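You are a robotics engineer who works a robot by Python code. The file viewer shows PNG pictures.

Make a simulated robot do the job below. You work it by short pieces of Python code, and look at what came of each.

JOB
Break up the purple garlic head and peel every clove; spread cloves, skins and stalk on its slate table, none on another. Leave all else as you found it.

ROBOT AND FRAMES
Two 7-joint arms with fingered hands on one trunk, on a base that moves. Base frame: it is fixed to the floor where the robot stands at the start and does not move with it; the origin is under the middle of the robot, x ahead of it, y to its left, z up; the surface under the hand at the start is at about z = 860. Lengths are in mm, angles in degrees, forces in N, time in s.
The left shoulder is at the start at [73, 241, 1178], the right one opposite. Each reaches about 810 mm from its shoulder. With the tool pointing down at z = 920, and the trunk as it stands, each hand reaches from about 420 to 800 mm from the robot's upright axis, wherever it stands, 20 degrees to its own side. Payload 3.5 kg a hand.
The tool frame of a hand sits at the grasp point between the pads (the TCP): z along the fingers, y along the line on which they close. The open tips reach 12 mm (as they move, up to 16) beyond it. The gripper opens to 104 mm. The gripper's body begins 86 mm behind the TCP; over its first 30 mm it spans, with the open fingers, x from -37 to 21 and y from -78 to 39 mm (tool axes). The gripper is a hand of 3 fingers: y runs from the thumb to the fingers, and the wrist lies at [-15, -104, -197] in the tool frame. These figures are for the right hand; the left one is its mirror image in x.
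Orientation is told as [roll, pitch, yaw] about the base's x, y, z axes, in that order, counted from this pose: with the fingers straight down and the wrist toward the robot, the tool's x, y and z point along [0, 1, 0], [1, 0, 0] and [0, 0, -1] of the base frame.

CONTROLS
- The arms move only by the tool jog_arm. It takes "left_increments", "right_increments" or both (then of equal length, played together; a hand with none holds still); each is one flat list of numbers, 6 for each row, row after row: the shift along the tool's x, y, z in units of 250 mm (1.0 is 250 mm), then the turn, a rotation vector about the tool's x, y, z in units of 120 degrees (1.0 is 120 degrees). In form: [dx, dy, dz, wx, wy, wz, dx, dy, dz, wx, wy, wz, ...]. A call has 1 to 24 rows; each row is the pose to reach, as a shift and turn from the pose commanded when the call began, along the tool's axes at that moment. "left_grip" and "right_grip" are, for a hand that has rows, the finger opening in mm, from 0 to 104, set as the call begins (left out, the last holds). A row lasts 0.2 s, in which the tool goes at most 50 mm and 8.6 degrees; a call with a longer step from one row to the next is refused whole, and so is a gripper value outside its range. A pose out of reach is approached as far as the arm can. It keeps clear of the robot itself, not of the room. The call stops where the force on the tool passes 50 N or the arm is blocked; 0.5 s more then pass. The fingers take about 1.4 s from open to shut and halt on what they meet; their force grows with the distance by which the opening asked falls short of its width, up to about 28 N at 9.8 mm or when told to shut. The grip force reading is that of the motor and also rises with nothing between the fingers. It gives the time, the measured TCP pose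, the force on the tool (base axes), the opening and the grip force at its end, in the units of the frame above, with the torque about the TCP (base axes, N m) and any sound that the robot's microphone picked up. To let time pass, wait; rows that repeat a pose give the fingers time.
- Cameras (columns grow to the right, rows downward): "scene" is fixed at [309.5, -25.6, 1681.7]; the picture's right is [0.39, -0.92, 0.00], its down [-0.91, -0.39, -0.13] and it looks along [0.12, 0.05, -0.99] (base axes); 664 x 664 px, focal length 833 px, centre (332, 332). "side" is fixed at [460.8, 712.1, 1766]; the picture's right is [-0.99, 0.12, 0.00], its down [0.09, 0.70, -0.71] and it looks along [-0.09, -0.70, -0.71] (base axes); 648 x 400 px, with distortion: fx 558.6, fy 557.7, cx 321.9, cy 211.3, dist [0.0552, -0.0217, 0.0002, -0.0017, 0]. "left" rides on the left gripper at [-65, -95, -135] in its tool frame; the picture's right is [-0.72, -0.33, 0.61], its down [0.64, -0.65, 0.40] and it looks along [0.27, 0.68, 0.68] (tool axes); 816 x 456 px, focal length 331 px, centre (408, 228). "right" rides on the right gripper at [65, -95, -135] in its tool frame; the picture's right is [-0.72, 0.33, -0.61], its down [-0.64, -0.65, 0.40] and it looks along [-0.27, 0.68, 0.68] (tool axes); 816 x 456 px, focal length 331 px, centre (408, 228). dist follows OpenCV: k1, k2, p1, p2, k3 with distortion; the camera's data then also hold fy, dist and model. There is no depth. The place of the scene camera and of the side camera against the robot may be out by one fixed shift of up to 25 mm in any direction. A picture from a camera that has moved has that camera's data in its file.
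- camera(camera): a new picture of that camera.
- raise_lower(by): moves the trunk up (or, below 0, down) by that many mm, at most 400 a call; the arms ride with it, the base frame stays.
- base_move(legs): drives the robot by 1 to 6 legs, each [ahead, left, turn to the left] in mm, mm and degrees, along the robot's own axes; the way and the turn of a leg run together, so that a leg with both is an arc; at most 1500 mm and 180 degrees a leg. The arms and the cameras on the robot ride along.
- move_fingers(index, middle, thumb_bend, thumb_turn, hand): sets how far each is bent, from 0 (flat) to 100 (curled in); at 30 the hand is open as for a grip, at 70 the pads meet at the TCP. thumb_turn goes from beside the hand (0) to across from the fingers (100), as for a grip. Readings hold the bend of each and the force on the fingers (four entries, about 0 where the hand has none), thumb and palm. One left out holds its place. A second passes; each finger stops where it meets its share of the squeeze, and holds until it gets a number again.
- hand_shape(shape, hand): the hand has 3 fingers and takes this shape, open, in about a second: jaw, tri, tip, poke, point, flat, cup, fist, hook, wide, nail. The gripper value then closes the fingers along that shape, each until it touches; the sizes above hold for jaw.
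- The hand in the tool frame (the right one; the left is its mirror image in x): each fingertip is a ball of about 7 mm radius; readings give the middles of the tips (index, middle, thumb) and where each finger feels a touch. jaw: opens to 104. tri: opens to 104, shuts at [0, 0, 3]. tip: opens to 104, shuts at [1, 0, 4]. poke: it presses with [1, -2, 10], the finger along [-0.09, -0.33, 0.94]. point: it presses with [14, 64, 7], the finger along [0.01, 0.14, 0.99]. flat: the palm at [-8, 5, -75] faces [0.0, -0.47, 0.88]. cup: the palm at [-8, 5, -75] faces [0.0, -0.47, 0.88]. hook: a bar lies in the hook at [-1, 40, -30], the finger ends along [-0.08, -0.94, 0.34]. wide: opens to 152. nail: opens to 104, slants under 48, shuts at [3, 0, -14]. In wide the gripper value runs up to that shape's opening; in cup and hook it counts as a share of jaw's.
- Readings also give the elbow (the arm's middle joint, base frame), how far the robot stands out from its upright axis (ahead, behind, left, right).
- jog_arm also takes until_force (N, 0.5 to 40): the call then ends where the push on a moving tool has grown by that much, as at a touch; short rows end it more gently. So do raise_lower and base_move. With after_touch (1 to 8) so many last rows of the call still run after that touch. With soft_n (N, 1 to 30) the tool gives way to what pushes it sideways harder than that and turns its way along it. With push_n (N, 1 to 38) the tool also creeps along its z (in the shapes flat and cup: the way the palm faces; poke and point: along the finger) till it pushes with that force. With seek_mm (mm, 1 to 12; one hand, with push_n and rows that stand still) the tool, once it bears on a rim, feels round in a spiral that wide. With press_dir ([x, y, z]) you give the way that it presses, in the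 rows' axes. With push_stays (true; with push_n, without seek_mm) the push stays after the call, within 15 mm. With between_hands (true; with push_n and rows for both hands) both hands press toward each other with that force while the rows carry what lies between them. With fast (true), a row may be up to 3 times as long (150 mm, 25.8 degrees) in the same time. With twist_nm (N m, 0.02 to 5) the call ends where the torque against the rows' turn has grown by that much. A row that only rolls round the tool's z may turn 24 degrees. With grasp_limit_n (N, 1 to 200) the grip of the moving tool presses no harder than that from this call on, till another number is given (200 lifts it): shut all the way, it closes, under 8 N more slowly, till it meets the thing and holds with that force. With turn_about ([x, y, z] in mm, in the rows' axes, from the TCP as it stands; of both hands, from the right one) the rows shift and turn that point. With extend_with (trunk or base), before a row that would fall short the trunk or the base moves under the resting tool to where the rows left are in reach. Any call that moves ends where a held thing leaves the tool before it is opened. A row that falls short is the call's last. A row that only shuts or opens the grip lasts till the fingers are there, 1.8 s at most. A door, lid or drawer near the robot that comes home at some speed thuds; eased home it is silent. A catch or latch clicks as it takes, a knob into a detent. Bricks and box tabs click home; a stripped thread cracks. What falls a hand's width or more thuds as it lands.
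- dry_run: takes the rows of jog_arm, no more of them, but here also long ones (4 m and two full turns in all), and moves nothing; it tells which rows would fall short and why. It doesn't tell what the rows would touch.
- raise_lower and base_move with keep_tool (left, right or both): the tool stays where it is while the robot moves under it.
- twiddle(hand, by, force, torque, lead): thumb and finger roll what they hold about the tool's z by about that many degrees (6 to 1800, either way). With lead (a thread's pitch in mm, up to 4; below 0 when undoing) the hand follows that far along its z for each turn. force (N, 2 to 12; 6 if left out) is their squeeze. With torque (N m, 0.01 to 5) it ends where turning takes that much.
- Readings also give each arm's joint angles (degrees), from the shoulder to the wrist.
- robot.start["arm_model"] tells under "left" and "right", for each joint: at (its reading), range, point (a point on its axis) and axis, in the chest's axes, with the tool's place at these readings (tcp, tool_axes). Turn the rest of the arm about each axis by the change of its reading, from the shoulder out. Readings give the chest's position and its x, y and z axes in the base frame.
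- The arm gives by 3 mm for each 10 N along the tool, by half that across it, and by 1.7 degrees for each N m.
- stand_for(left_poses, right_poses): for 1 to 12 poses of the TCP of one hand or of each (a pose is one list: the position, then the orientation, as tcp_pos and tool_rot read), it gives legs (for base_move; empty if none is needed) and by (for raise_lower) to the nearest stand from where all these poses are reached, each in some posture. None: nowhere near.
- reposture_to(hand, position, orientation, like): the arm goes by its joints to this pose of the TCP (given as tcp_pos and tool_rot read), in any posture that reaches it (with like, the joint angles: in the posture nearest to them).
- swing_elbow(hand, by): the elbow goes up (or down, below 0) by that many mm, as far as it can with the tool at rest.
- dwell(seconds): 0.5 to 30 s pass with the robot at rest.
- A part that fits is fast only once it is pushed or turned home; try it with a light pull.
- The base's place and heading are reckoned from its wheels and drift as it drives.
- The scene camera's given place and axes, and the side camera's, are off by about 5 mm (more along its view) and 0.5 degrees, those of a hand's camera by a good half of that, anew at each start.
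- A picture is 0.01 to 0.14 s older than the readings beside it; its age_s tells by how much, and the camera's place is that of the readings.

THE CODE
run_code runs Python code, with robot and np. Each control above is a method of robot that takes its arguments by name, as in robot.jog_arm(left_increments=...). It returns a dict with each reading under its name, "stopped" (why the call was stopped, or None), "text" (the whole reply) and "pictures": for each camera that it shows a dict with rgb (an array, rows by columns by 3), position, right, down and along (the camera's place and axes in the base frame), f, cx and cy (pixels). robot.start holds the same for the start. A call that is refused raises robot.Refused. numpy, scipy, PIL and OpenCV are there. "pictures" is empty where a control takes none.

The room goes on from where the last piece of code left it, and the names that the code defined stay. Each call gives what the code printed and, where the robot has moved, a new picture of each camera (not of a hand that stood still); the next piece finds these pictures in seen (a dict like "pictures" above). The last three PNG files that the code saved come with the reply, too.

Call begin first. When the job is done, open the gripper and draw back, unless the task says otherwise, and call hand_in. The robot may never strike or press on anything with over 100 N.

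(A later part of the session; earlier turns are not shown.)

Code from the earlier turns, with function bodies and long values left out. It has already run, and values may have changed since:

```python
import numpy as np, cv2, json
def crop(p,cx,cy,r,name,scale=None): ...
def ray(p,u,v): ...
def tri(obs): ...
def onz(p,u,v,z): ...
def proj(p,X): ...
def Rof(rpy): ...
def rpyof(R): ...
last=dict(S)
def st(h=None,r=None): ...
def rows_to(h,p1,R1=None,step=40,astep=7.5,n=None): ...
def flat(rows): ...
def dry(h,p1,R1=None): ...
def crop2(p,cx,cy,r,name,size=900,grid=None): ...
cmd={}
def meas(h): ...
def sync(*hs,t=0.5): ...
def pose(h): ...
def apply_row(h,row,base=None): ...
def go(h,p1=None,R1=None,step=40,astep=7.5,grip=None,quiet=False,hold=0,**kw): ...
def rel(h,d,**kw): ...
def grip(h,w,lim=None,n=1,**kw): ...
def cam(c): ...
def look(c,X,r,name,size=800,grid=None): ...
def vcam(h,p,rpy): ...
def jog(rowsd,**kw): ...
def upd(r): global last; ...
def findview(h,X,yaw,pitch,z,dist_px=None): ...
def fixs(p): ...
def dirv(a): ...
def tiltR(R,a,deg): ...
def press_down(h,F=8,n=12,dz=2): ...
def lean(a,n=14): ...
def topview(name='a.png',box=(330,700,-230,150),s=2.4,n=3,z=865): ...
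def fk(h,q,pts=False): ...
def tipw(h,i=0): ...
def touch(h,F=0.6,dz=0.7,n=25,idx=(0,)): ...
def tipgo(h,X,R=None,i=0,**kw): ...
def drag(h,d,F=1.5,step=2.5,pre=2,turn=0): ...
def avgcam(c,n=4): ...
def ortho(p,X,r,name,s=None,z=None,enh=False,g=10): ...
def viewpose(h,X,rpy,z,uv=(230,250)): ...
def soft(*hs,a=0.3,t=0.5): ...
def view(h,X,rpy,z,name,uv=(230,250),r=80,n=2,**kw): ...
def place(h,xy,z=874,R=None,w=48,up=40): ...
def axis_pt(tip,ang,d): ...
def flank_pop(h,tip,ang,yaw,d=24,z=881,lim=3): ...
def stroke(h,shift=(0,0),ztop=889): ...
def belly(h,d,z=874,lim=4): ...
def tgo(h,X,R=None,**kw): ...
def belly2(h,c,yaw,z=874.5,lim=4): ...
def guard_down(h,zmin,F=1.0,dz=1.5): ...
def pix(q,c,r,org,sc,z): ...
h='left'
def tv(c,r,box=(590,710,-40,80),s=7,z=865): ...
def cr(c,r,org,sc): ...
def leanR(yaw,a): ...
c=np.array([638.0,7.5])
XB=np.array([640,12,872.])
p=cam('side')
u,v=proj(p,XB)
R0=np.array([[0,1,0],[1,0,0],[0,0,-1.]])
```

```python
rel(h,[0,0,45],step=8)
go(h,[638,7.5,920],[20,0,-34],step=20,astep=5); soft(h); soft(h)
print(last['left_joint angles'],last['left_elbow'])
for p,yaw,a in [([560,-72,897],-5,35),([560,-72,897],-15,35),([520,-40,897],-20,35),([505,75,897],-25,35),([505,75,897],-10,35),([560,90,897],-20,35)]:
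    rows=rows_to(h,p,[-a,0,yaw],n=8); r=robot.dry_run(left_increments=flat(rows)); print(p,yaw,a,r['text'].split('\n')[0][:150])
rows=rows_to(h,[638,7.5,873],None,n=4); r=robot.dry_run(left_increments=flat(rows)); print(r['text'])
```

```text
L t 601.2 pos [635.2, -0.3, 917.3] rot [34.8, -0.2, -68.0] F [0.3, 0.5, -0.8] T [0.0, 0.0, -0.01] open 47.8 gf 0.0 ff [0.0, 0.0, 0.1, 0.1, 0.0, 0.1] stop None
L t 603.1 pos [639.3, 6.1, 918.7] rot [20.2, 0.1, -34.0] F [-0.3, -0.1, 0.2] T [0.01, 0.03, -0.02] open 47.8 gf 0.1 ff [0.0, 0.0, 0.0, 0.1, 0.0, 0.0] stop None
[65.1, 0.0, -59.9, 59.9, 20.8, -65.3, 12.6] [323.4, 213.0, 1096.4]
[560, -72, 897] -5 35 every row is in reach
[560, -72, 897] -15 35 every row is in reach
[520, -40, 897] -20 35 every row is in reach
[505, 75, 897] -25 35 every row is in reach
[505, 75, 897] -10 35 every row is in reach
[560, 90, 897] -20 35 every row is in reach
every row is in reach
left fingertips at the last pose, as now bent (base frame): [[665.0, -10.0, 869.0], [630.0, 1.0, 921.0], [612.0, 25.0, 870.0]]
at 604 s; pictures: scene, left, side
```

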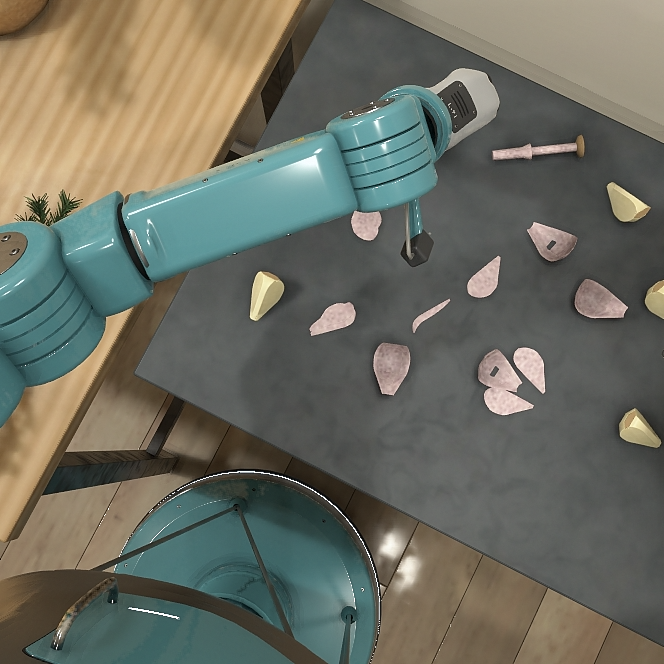

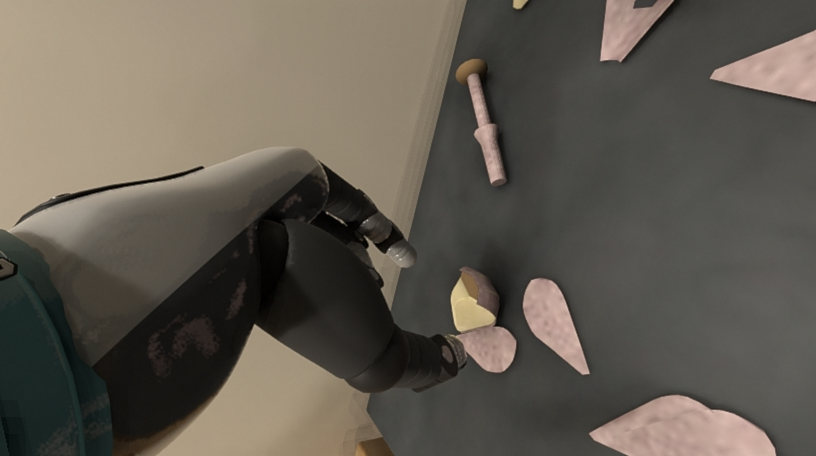

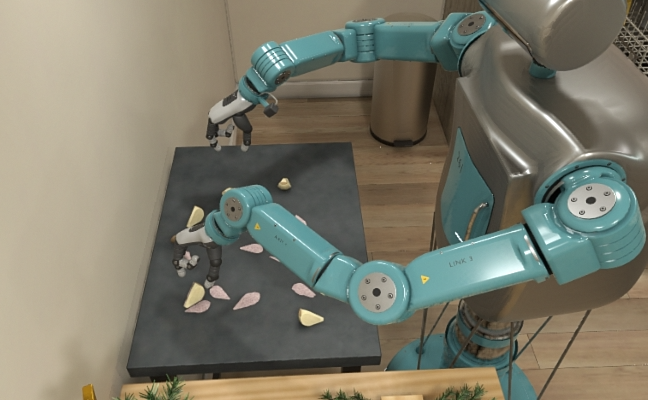

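```python
go(h,[637.5,7.0,880],None,step=6,hold=1)
guard_down(h,872.5,F=0.8,dz=1.5)
look(h,XB,70,'a.png',grid=20)
r=grip(h,0,lim=3,n=3)
look(h,XB,70,'b.png',grid=20)
p=cam('side'); u,v=proj(p,XB); crop2(p,u,v,40,'c.png')
```

```text
L t 605.8 pos [636.8, 5.1, 878.6] rot [20.4, 0.2, -34.1] F [0.1, 0.4, 0.2] T [0.0, 0.02, 0.02] open 47.8 gf 0.0 ff [0.1, 0.1, 0.0, 0.1, 0.1, 0.0] stop None
L t 608.3 pos [639.3, 5.8, 873.0] rot [20.2, 0.0, -34.1] F [0.0, 0.5, 0.0] T [0.01, -0.03, -0.03] open 47.8 gf 0.0 ff [0.1, 0.0, 0.0, 0.0, 0.0, 0.0] stop None
   cmd [637.5   7.  872.5] None
a.png origin 345 231 scale 5.714285714285714
   NOTE 610.4 ['stopped in row 3 (left hand): the held thing left the tool; the commanded pose is now the measured one']
L t 610.4 pos [639.3, 5.6, 873.3] rot [20.2, 0.0, -34.1] F [0.5, 0.7, -0.1] T [-0.01, 0.0, 0.02] open 1.8 gf 3.2 ff [0.3, 0.0, 0.0, 0.1, 0.0, 0.0] stop stopped in row 3 (left hand): the held thing left the tool; the commanded pose is now the measured one
   tips [[-0.5, 7.8, 5.0], [9.2, -4.5, -47.6], [0.2, -11.7, 3.0]] touch [[-3.7, 10.1, 11.7], None, None]
b.png origin 344 231 scale 5.714285714285714
c.png origin 148 251 scale 11.25
at 611 s; pictures: scene, left, side, a.png, b.png, c.png
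```

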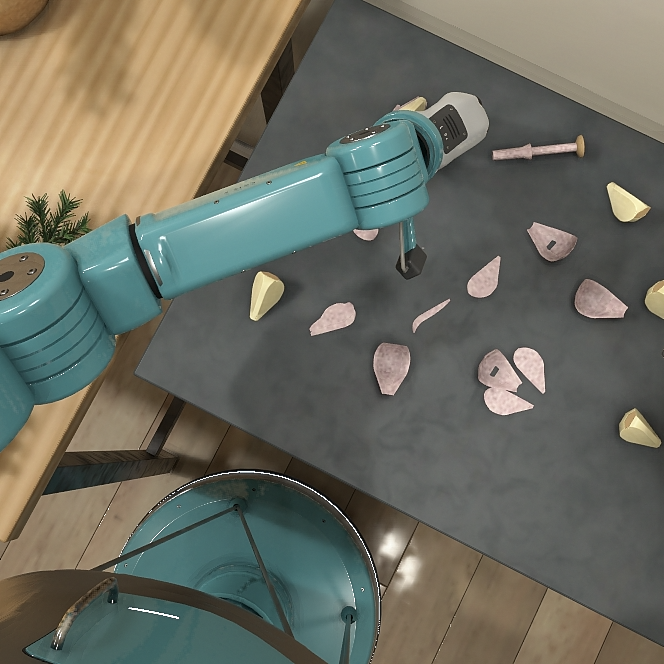

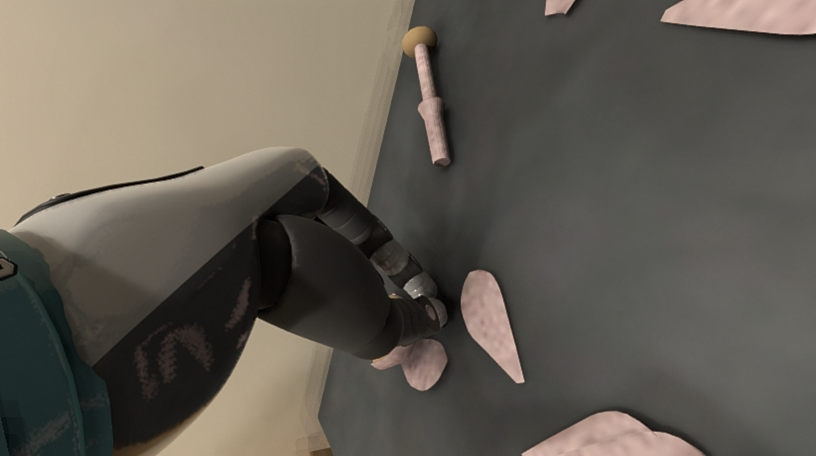

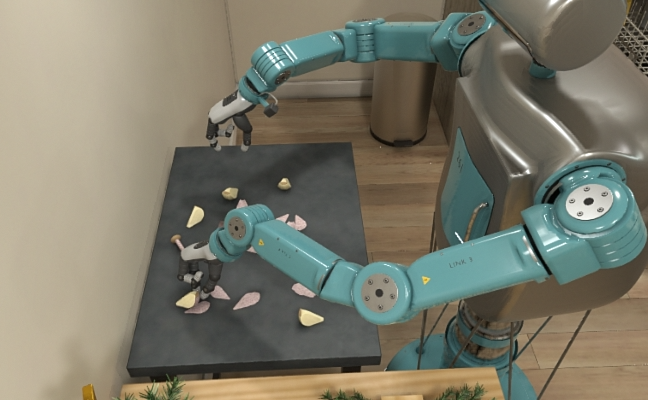

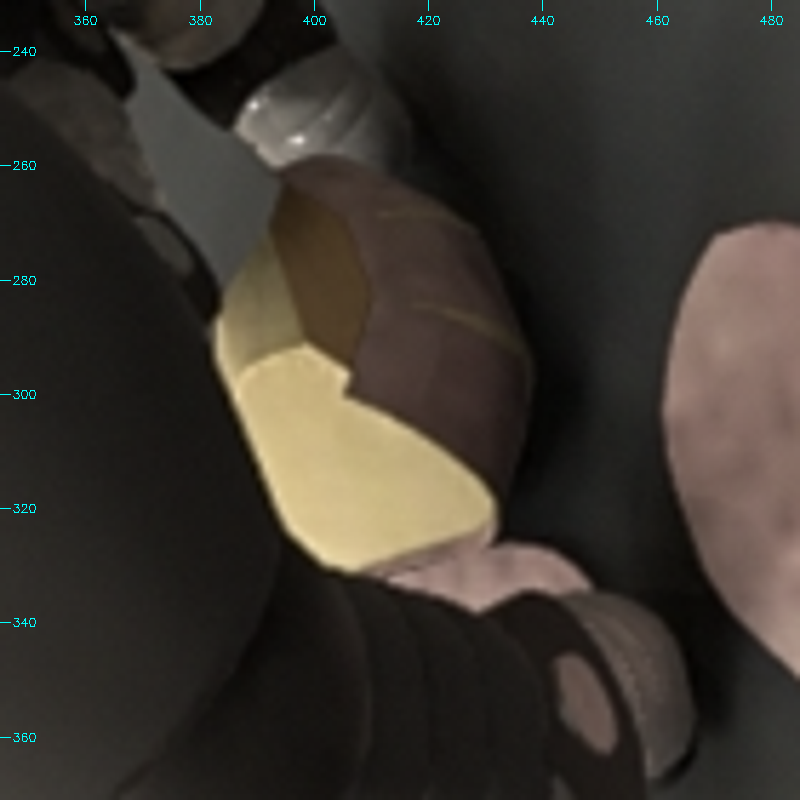

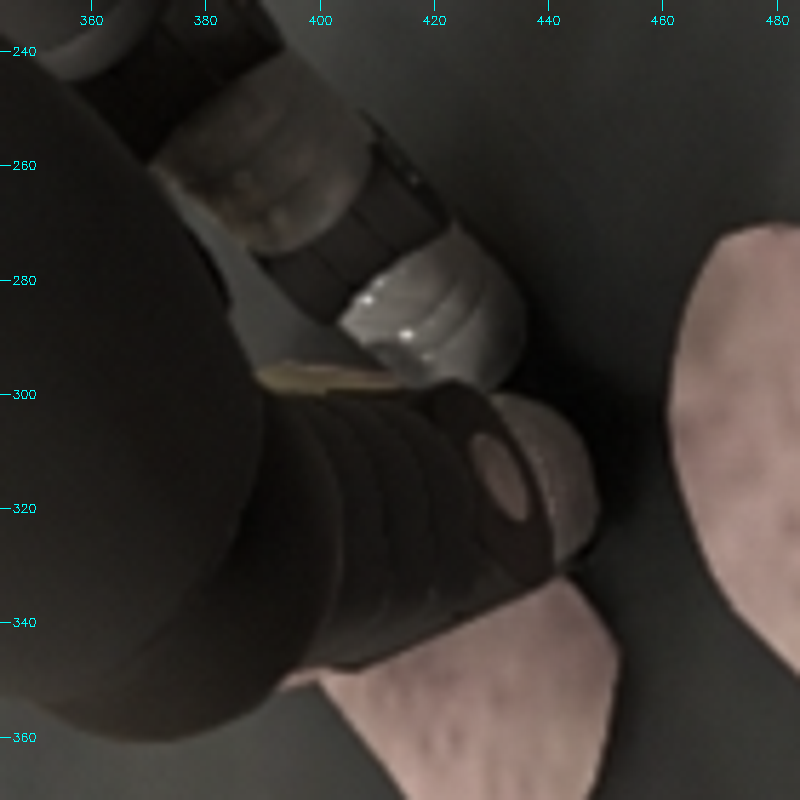

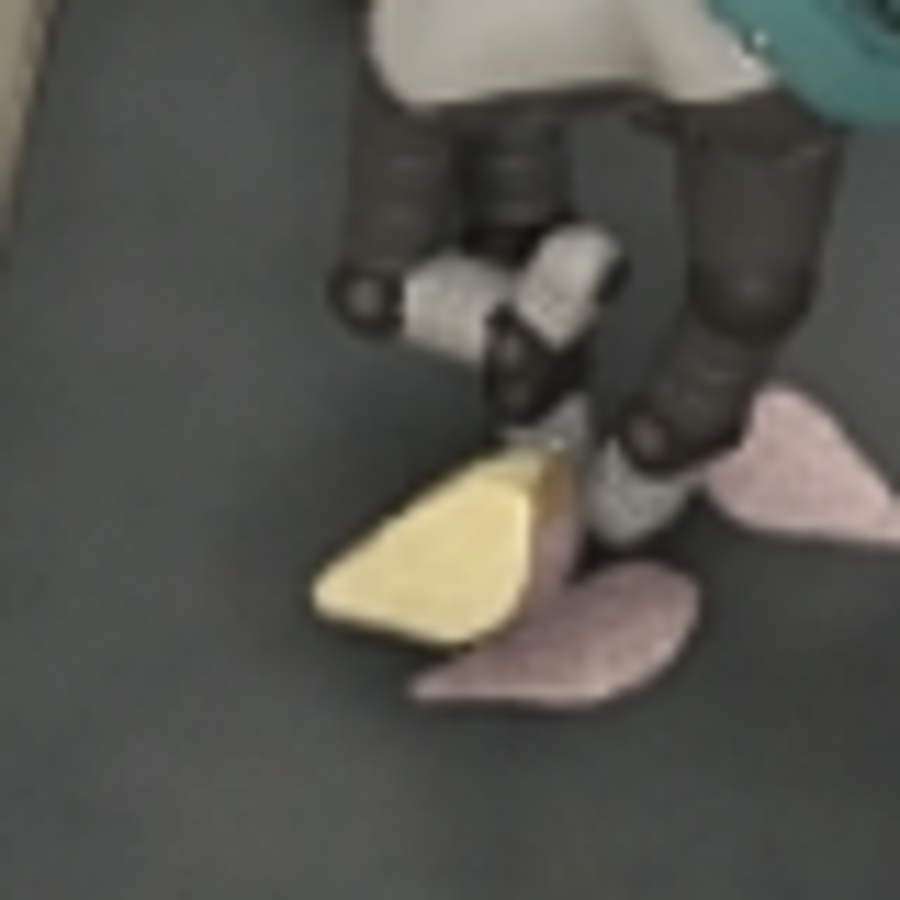

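```python
rel(h,[-3,-4,45],step=8)
go(h,[625,70,945],[0,0,-40],grip=48,step=20,astep=5,hold=2); soft(h)
XB=np.array([660,25,872.])
q1=avgcam(h,2); q1['rgb']=q1['rgb'].astype(np.uint8); u,v=proj(q1,XB); crop2(q1,u,v,60,'a.png',grid=20)
topview('b.png',box=(590,710,-40,80),s=7)
```

```text
L t 612.1 pos [634.9, 2.2, 918.4] rot [20.2, 0.0, -34.1] F [0.3, -0.5, 0.0] T [0.01, 0.01, 0.0] open 1.0 gf 2.6 ff [0.1, 0.0, 0.1, 0.0, 0.0, 0.0] stop None
L t 613.6 pos [624.9, 69.6, 945.5] rot [-0.2, -0.1, -40.0] F [0.0, 0.0, 0.3] T [0.01, 0.0, 0.04] open 46.9 gf 0.0 ff [0.0, 0.0, 0.0, 0.1, 0.0, 0.1] stop None
a.png origin 398 194 scale 7.5
at 614 s; pictures: scene, left, side, a.png, b.png
```

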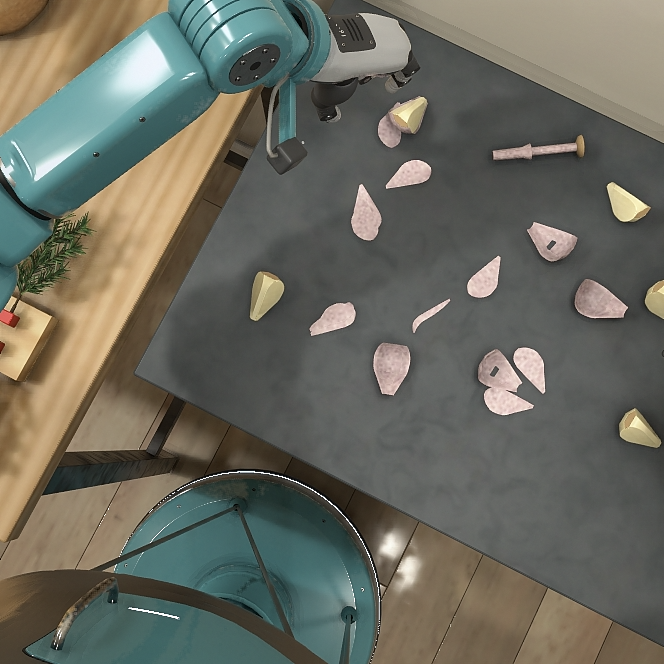

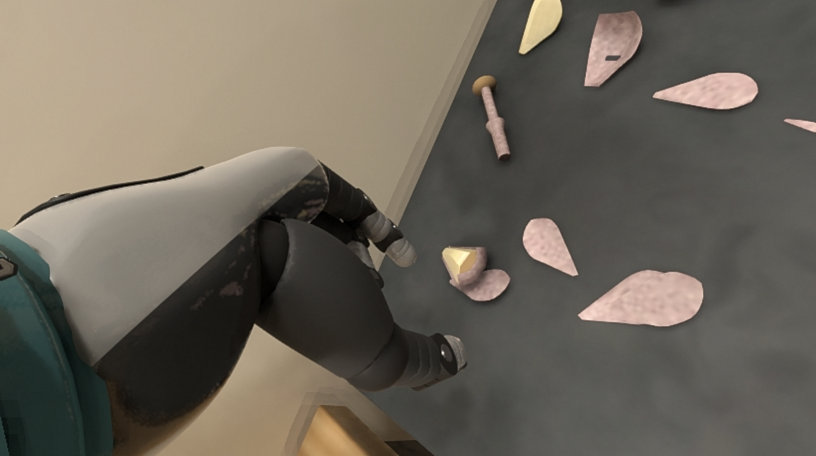

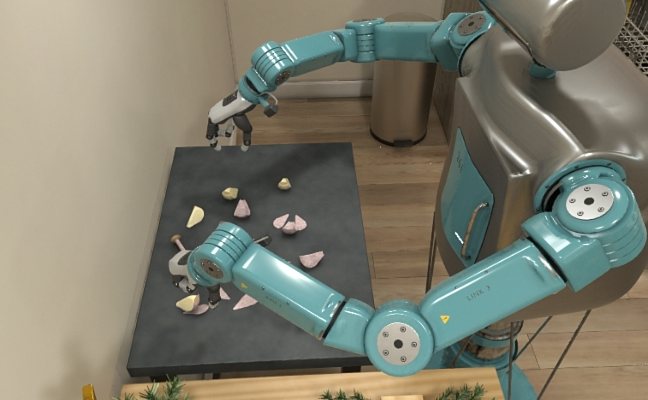

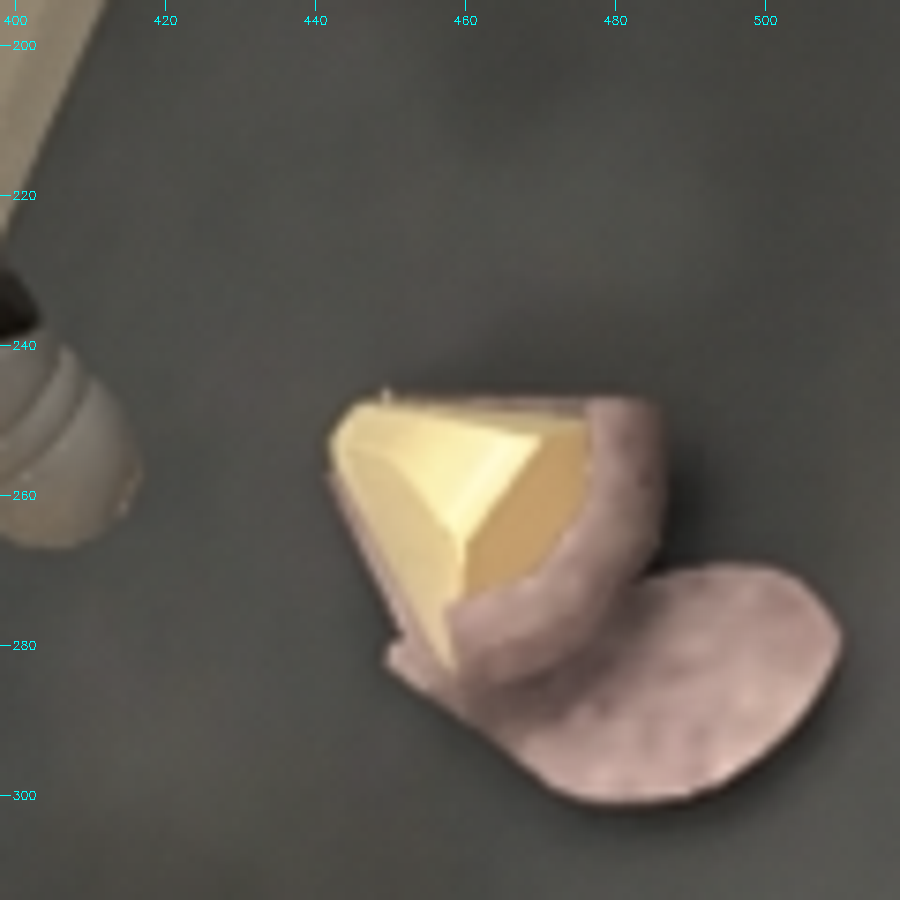

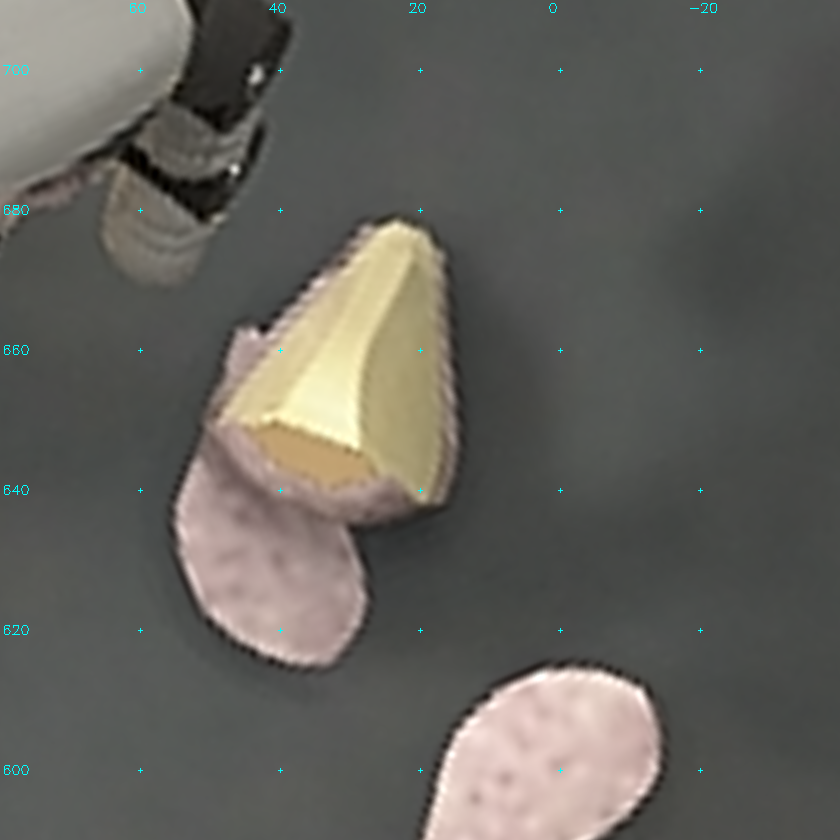

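```python
ps=fixs(cam('scene'))
for nm,a,b in [('right rim',(655,403),(443,500)),('left rim',(455,682),(212,425)),('root top L',(462,540),(275,418)),('root top R',(540,437),(358,447)),('root low R',(590,420),(378,470)),('tip',(345,420),(402,222))]:
    print(nm,tri([(q1,*cr(*a,(398,194),7.5)),(ps,*tv(*b))]))
go('left',[450,170,1090],[0,0,-30],step=35)
h='right'
go(h,[570,-60,980],[-10,0,50],step=35,grip=48)
for rpy in ([-20,0,71],[-25,0,71],[-30,0,71]):
    rows=rows_to(h,[645,32,874],rpy,n=8); r=robot.dry_run(right_increments=flat(rows)); print(rpy,r['text'])
```

```text
right rim (array([636.4,  16.8, 873.1]), [1.0, 1.0])
left rim (array([644.1,  49.1, 879.8]), [1.1, 1.1])
root top L (array([639.2,  38.7, 893.4]), [0.6, 0.6])
root top R (array([636.1,  27.4, 891.2]), [0.6, 0.6])
root low R (array([633.5,  24.5, 888.8]), [0.2, 0.2])
tip (array([677.2,  22.5, 867.8]), [0.2, 0.2])
L t 616.2 pos [448.7, 172.2, 1090.7] rot [0.1, 0.0, -29.9] F [0.0, -0.1, -0.8] T [0.02, 0.01, 0.01] open 46.9 gf 0.0 ff [0.0, 0.1, 0.0, 0.1, 0.1, 0.0] stop None
R t 618.4 pos [571.2, -60.8, 982.9] rot [-10.1, -0.1, 50.0] F [0.0, -0.3, 0.0] T [0.02, -0.02, 0.02] open 47.3 gf 0.1 ff [0.0, 0.0, 0.1, 0.0, 0.1, 0.1] stop None
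[-20, 0, 71] every row is in reach
right fingertips at the last pose, as now bent (base frame): [[659.0, 61.0, 872.0], [639.0, 30.0, 923.0], [638.0, 2.0, 873.0]]
[-25, 0, 71] every row is in reach
right fingertips at the last pose, as now bent (base frame): [[659.0, 60.0, 872.0], [635.0, 32.0, 922.0], [638.0, 2.0, 873.0]]
[-30, 0, 71] every row is in reach
right fingertips at the last pose, as now bent (base frame): [[659.0, 60.0, 872.0], [631.0, 33.0, 921.0], [638.0, 2.0, 873.0]]
at 618 s; pictures: scene, right, left, side
```

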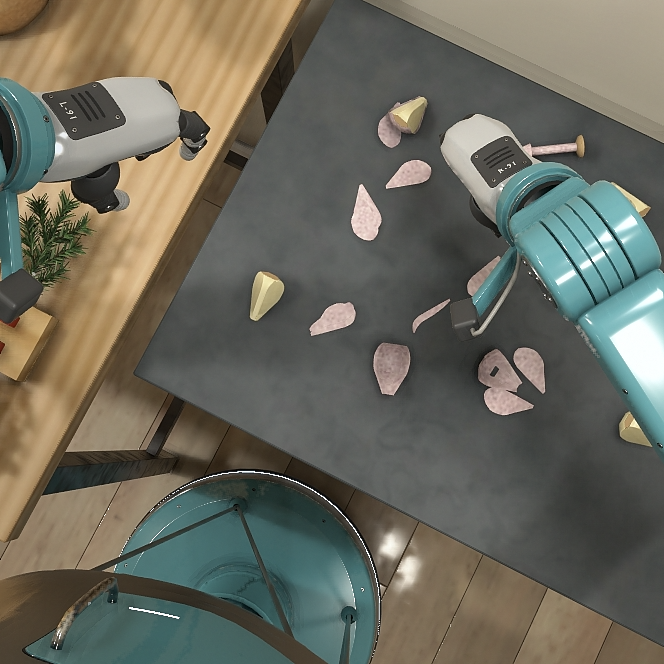

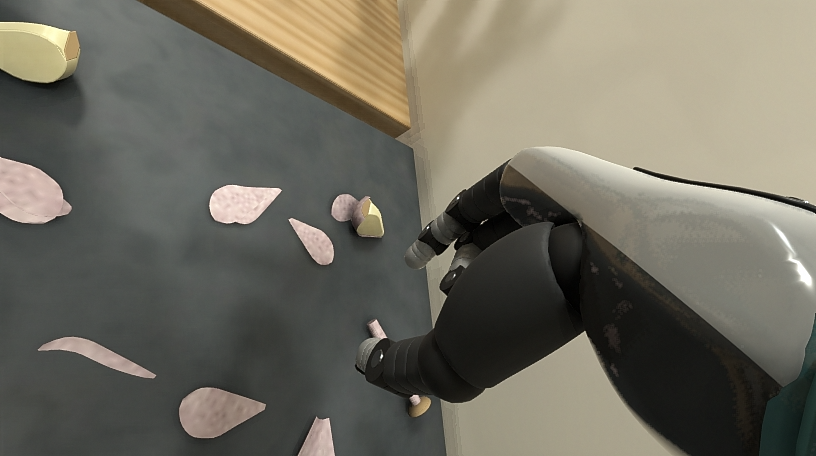

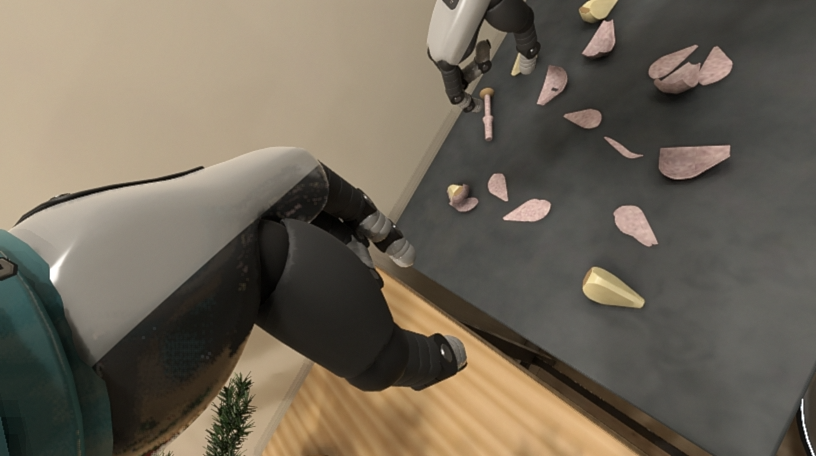

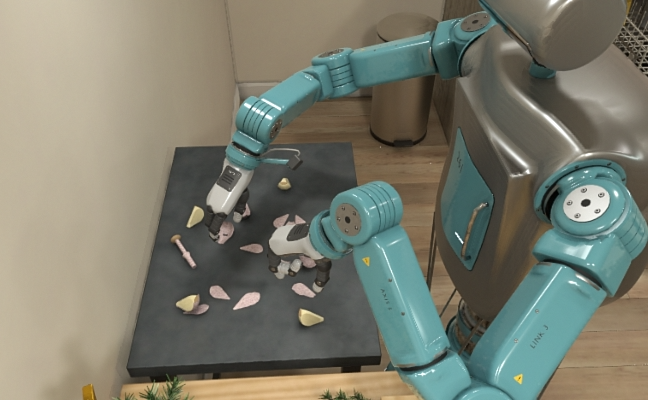

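```python
go(h,[640,25,935],[-20,0,71],step=20,astep=5); soft(h); soft(h)
print(last['right_joint angles'],last['right_elbow'])
XB=np.array([652,30,874.])
q2=avgcam(h,2); q2['rgb']=q2['rgb'].astype(np.uint8); u,v=proj(q2,XB); crop2(q2,u,v,55,'a.png',grid=20)
p=cam('side'); u,v=proj(p,XB); crop2(p,u,v,30,'b.png')
print(q2['position'])
```

```text
R t 620.0 pos [642.2, 24.0, 935.9] rot [-20.3, -0.2, 71.0] F [0.2, -0.4, -0.5] T [0.03, 0.0, 0.0] open 47.3 gf 0.1 ff [0.1, 0.0, 0.0, 0.0, 0.0, 0.0] stop None
[74.0, 4.5, -69.5, 53.7, 62.8, -49.4, -33.2] [341.5, -235.1, 1135.4]
a.png origin 278 240 scale 8.181818181818182
b.png origin 151 269 scale 15.0
[ 508.2  -31.1 1040.5]
at 621 s; pictures: scene, right, side, a.png, b.png
```

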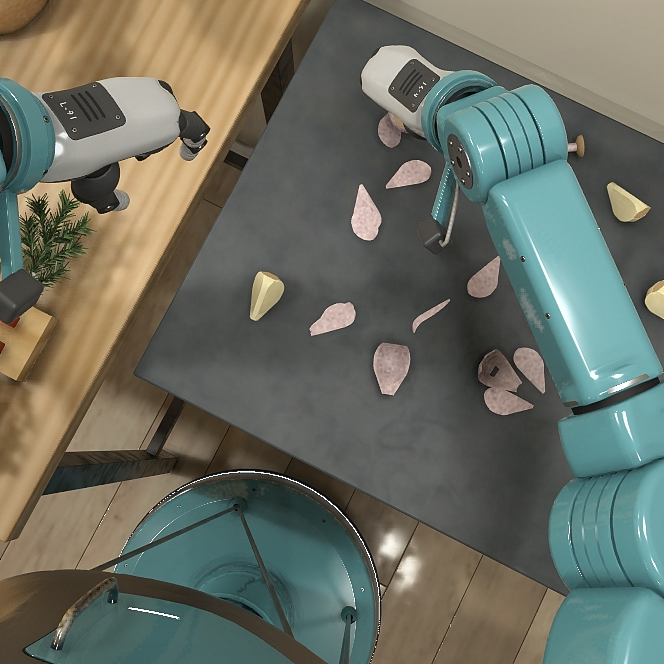

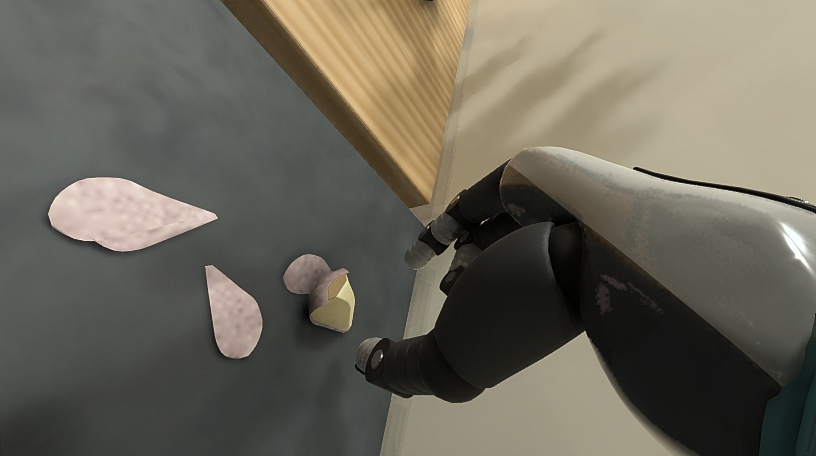

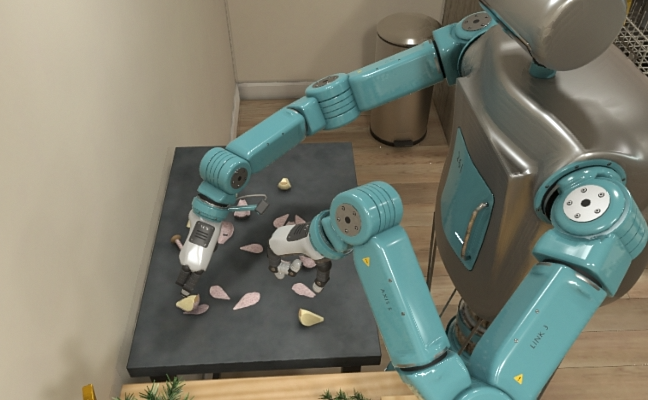

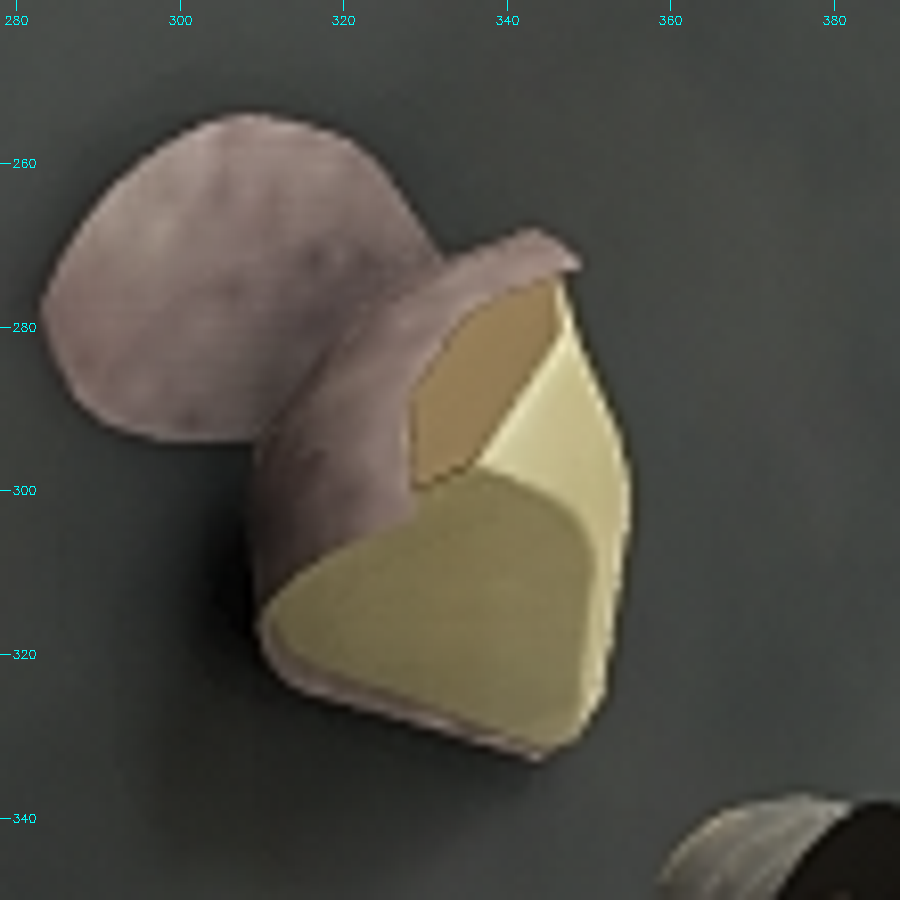

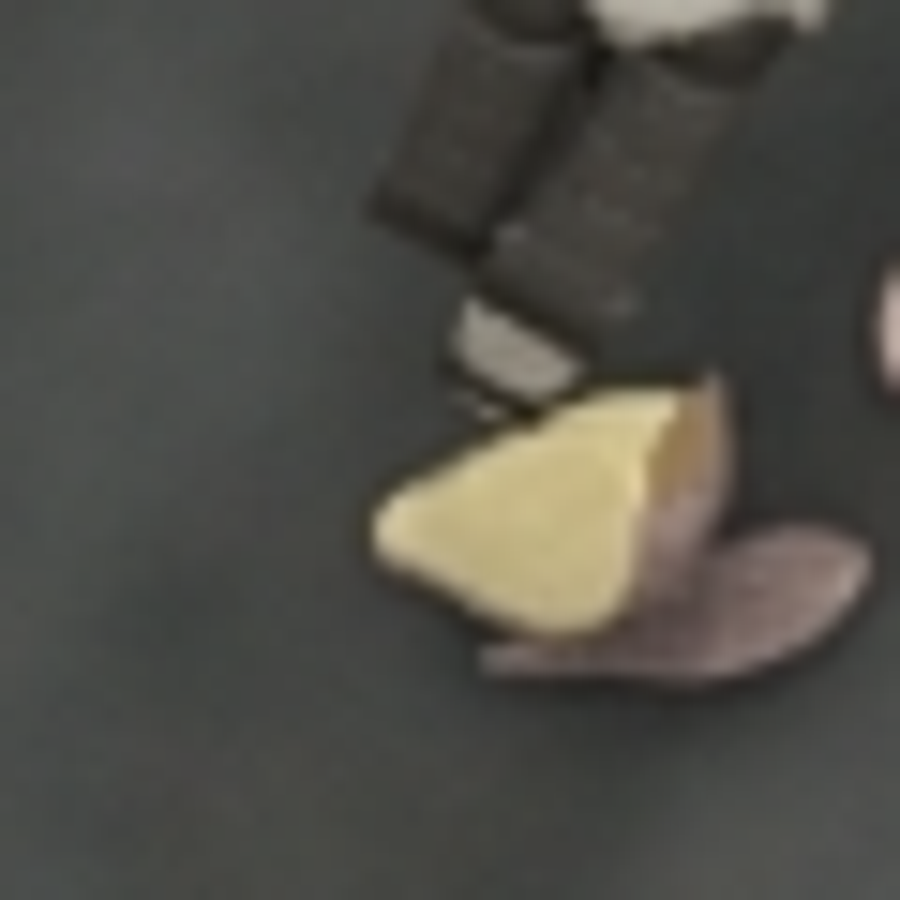

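```python
for nm,a,b,c in [('right rim',(655,403),(443,500),(258,620)),('root top L',(462,540),(275,418),(570,340)),('root top R',(540,437),(358,447),(480,465)),('root low R',(590,420),(378,470),(415,490))]:
    print(nm,tri([(q1,*cr(*a,(398,194),7.5)),(ps,*tv(*b)),(q2,*cr(*c,(278,240),8.1818))]))
go(h,[641,32.5,905],[-20,0,75],step=10,astep=5); soft(h)
go(h,[641,32.5,882],None,step=6,hold=1)
guard_down(h,876,F=0.8,dz=1.5)
look(h,XB,60,'a.png',grid=20)
p=cam('side'); u,v=proj(p,XB); crop2(p,u,v,30,'b.png')
look('left',XB,40,'c.png')
print(tipw(h,0),tipw(h,2))
```

```text
right rim (array([639.2,  15.2, 870. ]), [1.0, 2.7, 3.2])
root top L (array([641.9,  37.4, 891.5]), [1.3, 2.6, 3.7])
root top R (array([638.3,  26.1, 889.8]), [1.2, 2.3, 3.4])
root low R (array([635.8,  23.2, 887. ]), [1.1, 2.1, 3.1])
R t 622.2 pos [641.5, 33.0, 906.3] rot [-19.9, -0.1, 74.7] F [-0.6, 0.0, -0.5] T [0.0, 0.0, -0.01] open 47.3 gf 0.0 ff [0.0, 0.0, 0.0, 0.0, 0.1, 0.1] stop None
R t 623.9 pos [642.0, 31.9, 881.6] rot [-20.1, -0.2, 74.8] F [0.3, -0.1, -0.1] T [-0.04, 0.01, -0.01] open 47.3 gf 0.0 ff [0.0, 0.0, 0.1, 0.0, 0.1, 0.0] stop None
R t 626.3 pos [642.2, 32.5, 874.9] rot [-20.0, 0.0, 74.8] F [0.1, 0.7, 0.1] T [0.0, -0.01, -0.01] open 47.3 gf 0.1 ff [0.1, 0.1, 0.1, 0.0, 0.0, 0.1] stop None
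   cmd [641.   32.5 876. ] None
a.png origin 344 243 scale 6.666666666666667
b.png origin 151 269 scale 15.0
c.png origin 417 152 scale 10.0
[651.44050216  62.0095892  871.07282549] [635.34020551   2.65446235 872.46543597]
at 626 s; pictures: scene, right, side, a.png, b.png, c.png
```

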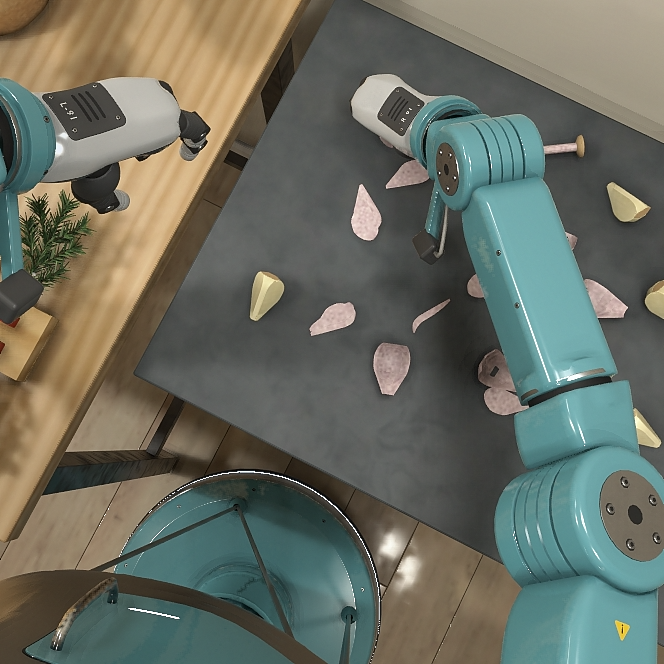

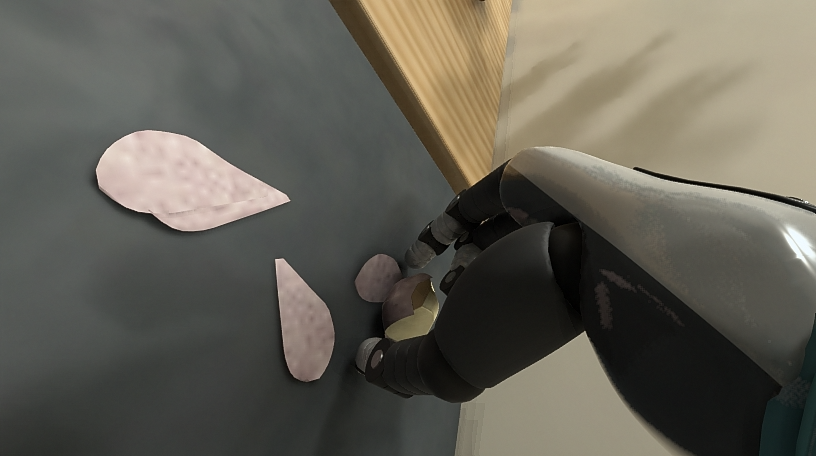

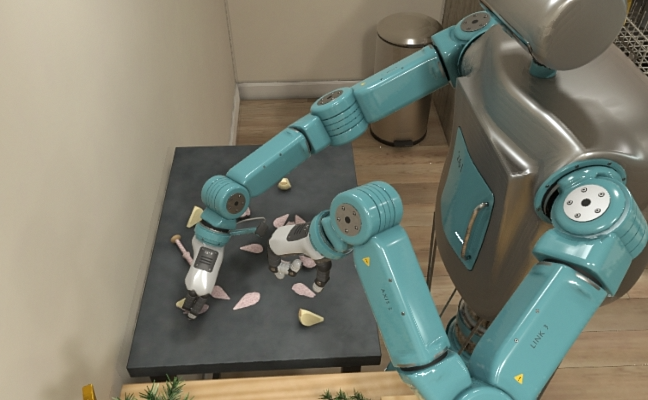

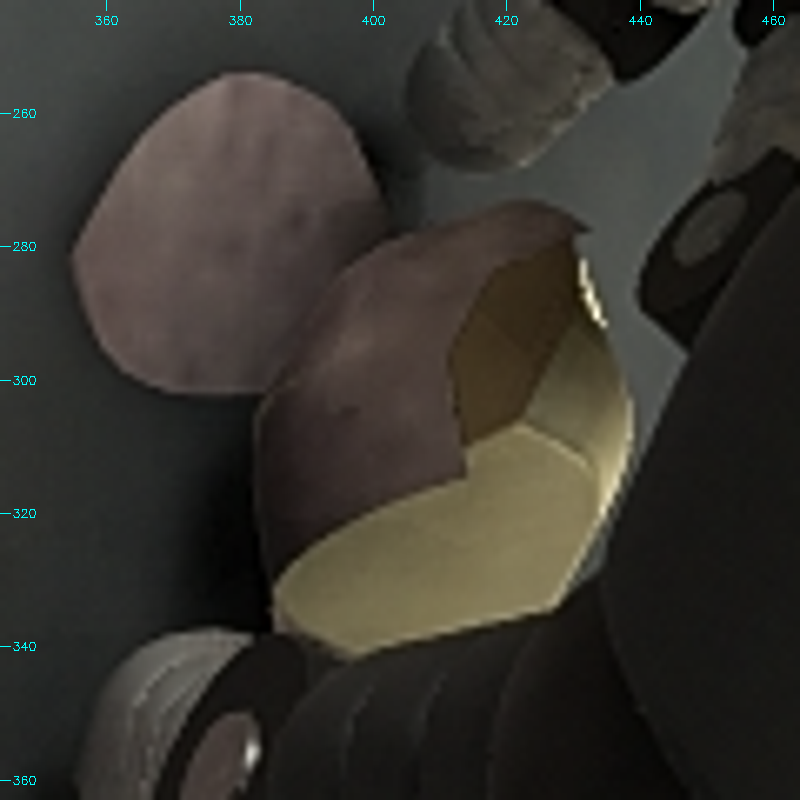

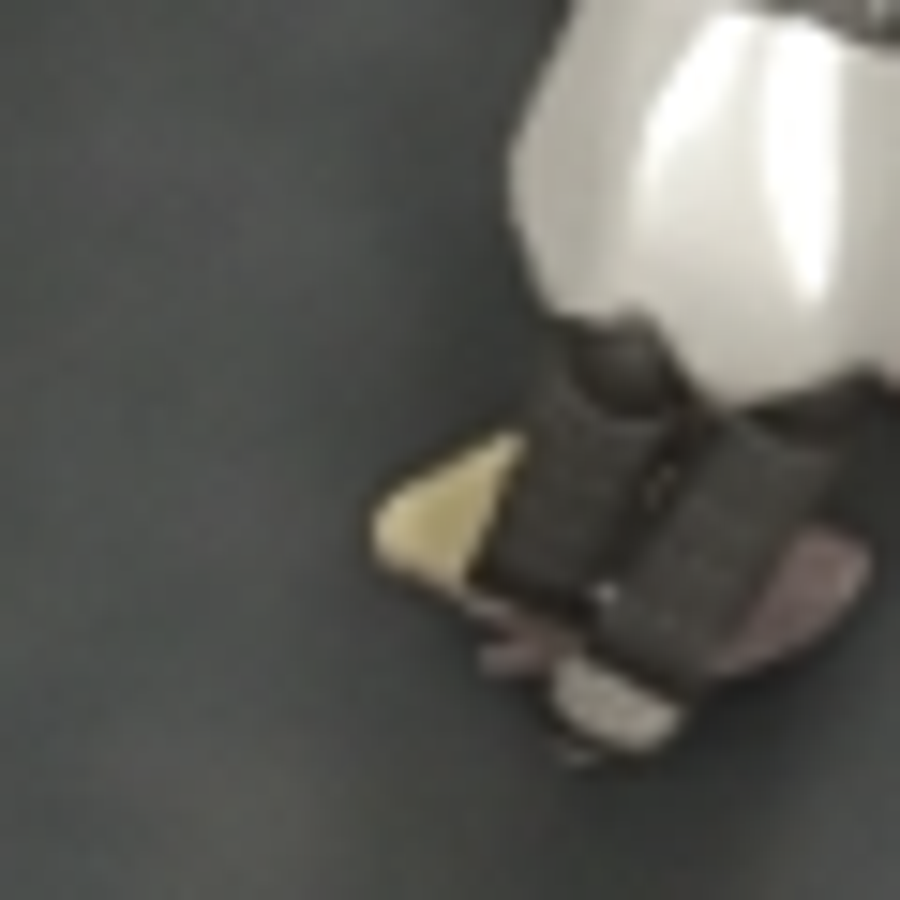

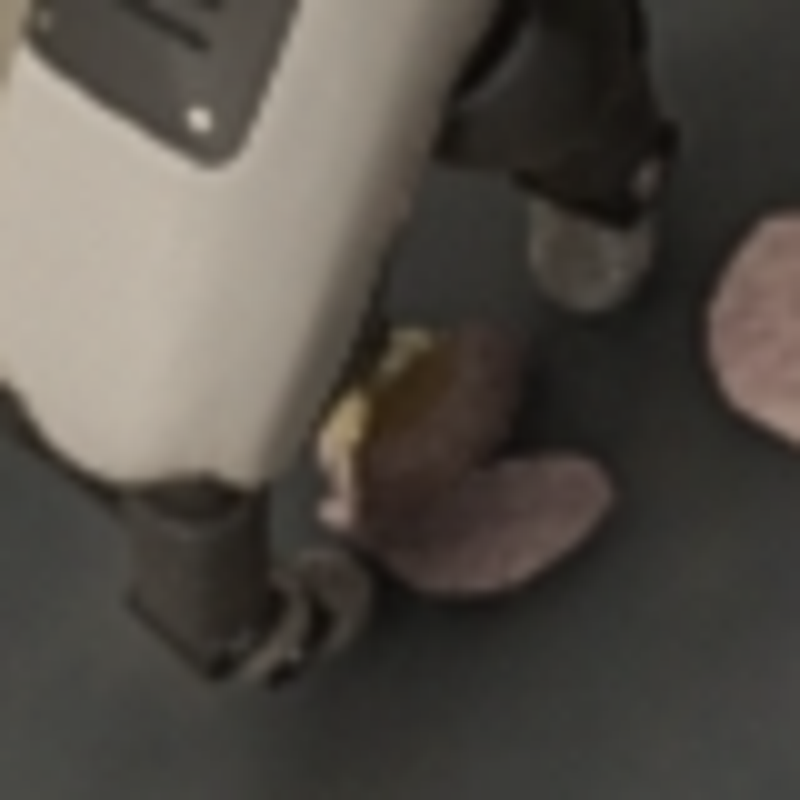

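```python
q3=avgcam(h,2)
for nm,a,c in [('right rim',(272,603),(258,622)),('root top R',(523,422),(480,465)),('root low R',(466,447),(415,490)),('boat L corner',(592,231),(578,265)),('boat R corner',(466,477),(415,515)),('rim low',(290,640),(290,685))]:
    print(nm,tri([(q3,*cr(*a,(344,243),6.6667)),(q2,*cr(*c,(278,240),8.1818))]))
print(meas(h)[0],cmd[h][0])
```

```text
right rim (array([635.9,   9.4, 878.3]), [1.5, 1.5])
root top R (array([635.6,  21.2, 897. ]), [0.6, 0.6])
root low R (array([632.2,  18.1, 895.1]), [0.7, 0.7])
boat L corner (array([639.7,  37.9, 897.3]), [0.8, 0.8])
boat R corner (array([632.9,  16.5, 895. ]), [0.8, 0.8])
rim low (array([642. ,   7.7, 875.8]), [0.5, 0.5])
[642.2  32.5 874.9] [641.   32.5 876. ]
at 626 s; pictures: none, as the robot has not moved
```

```python
for nm,a,z in [('right rim',(272,603),873),('rim low',(290,640),870),('root top R',(523,422),891),('root low R',(466,447),888.5),('boat L corner',(592,231),889),('root top L',(578,305),893)]:
    print(nm,onz(q3,*cr(*a,(344,243),6.6667),z).round(1))
# where do my own fingertips project?
for i in (0,2):
    u,v=proj(q3,tipw(h,i)); print(i,(u-344)*6.667,(v-243)*6.667)
```

```text
right rim [642.7  10.1 873. ]
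rim low [649.4   9.4 870. ]
root top R [644.7  24.5 891. ]
root low R [641.7  21.4 888.5]
boat L corner [652.7  44.2 889. ]
root top L [646.4  34.5 893. ]
0 442.7796012070293 61.605045096182906
2 181.82267390197427 673.0008615359618
at 626 s; pictures: none, as the robot has not moved
```

```python
for nm,a,z in [('right rim',(272,603),873),('rim low',(290,640),870),('root top R',(523,422),891),('root low R',(466,447),888.5),('boat L corner',(592,231),889),('root top L',(578,305),893)]:
    print(nm,onz(q3,*cr(a[0]-22,a[1]-42,(344,243),6.6667),z).round(1))
```

```text
right rim [639.1  12.  873. ]
rim low [645.7  11.4 870. ]
root top R [641.   26.2 891. ]
root low R [638.1  23.1 888.5]
boat L corner [648.5  45.9 889. ]
root top L [642.5  36.1 893. ]
at 626 s; pictures: none, as the robot has not moved
```

```python
go(h,[643,29.5,875.5],None,step=2,hold=1)
r=grip(h,36,n=2)
look(h,XB,60,'a.png',grid=20)
r=grip(h,26,lim=3,n=3)
look(h,XB,60,'b.png',grid=20)
look('left',XB,40,'c.png')
```

```text
R t 627.1 pos [644.0, 30.6, 876.4] rot [-20.0, -0.1, 74.9] F [-0.5, -0.2, 0.1] T [-0.03, -0.04, 0.0] open 47.3 gf 0.0 ff [0.0, 0.0, 0.0, 0.0, 0.0, 0.1] stop None
R t 628.2 pos [644.1, 30.5, 876.4] rot [-20.0, -0.1, 74.9] F [0.2, -0.5, -0.5] T [0.01, 0.03, 0.0] open 36.8 gf 0.1 ff [0.0, 0.0, 0.0, 0.0, 0.0, 0.0] stop None
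   tips [[0.0, 23.5, 4.0], [-9.0, -4.2, -47.1], [0.2, -25.4, 1.7]] touch None
a.png origin 344 238 scale 6.666666666666667
R t 629.7 pos [644.1, 30.6, 876.6] rot [-20.0, -0.1, 74.9] F [-0.2, -0.4, 0.9] T [-0.01, 0.01, -0.03] open 28.4 gf 2.9 ff [1.2, 0.0, 0.0, 0.0, 1.0, 0.0] stop None
   tips [[1.3, 19.9, 3.3], [-8.9, -3.9, -52.4], [0.0, -20.6, 2.6]] touch [[1.4, 13.6, 5.0], None, [-2.5, -14.6, 2.4]]
b.png origin 343 238 scale 6.666666666666667
c.png origin 417 152 scale 10.0
at 630 s; pictures: scene, right, side, a.png, b.png, c.png
```

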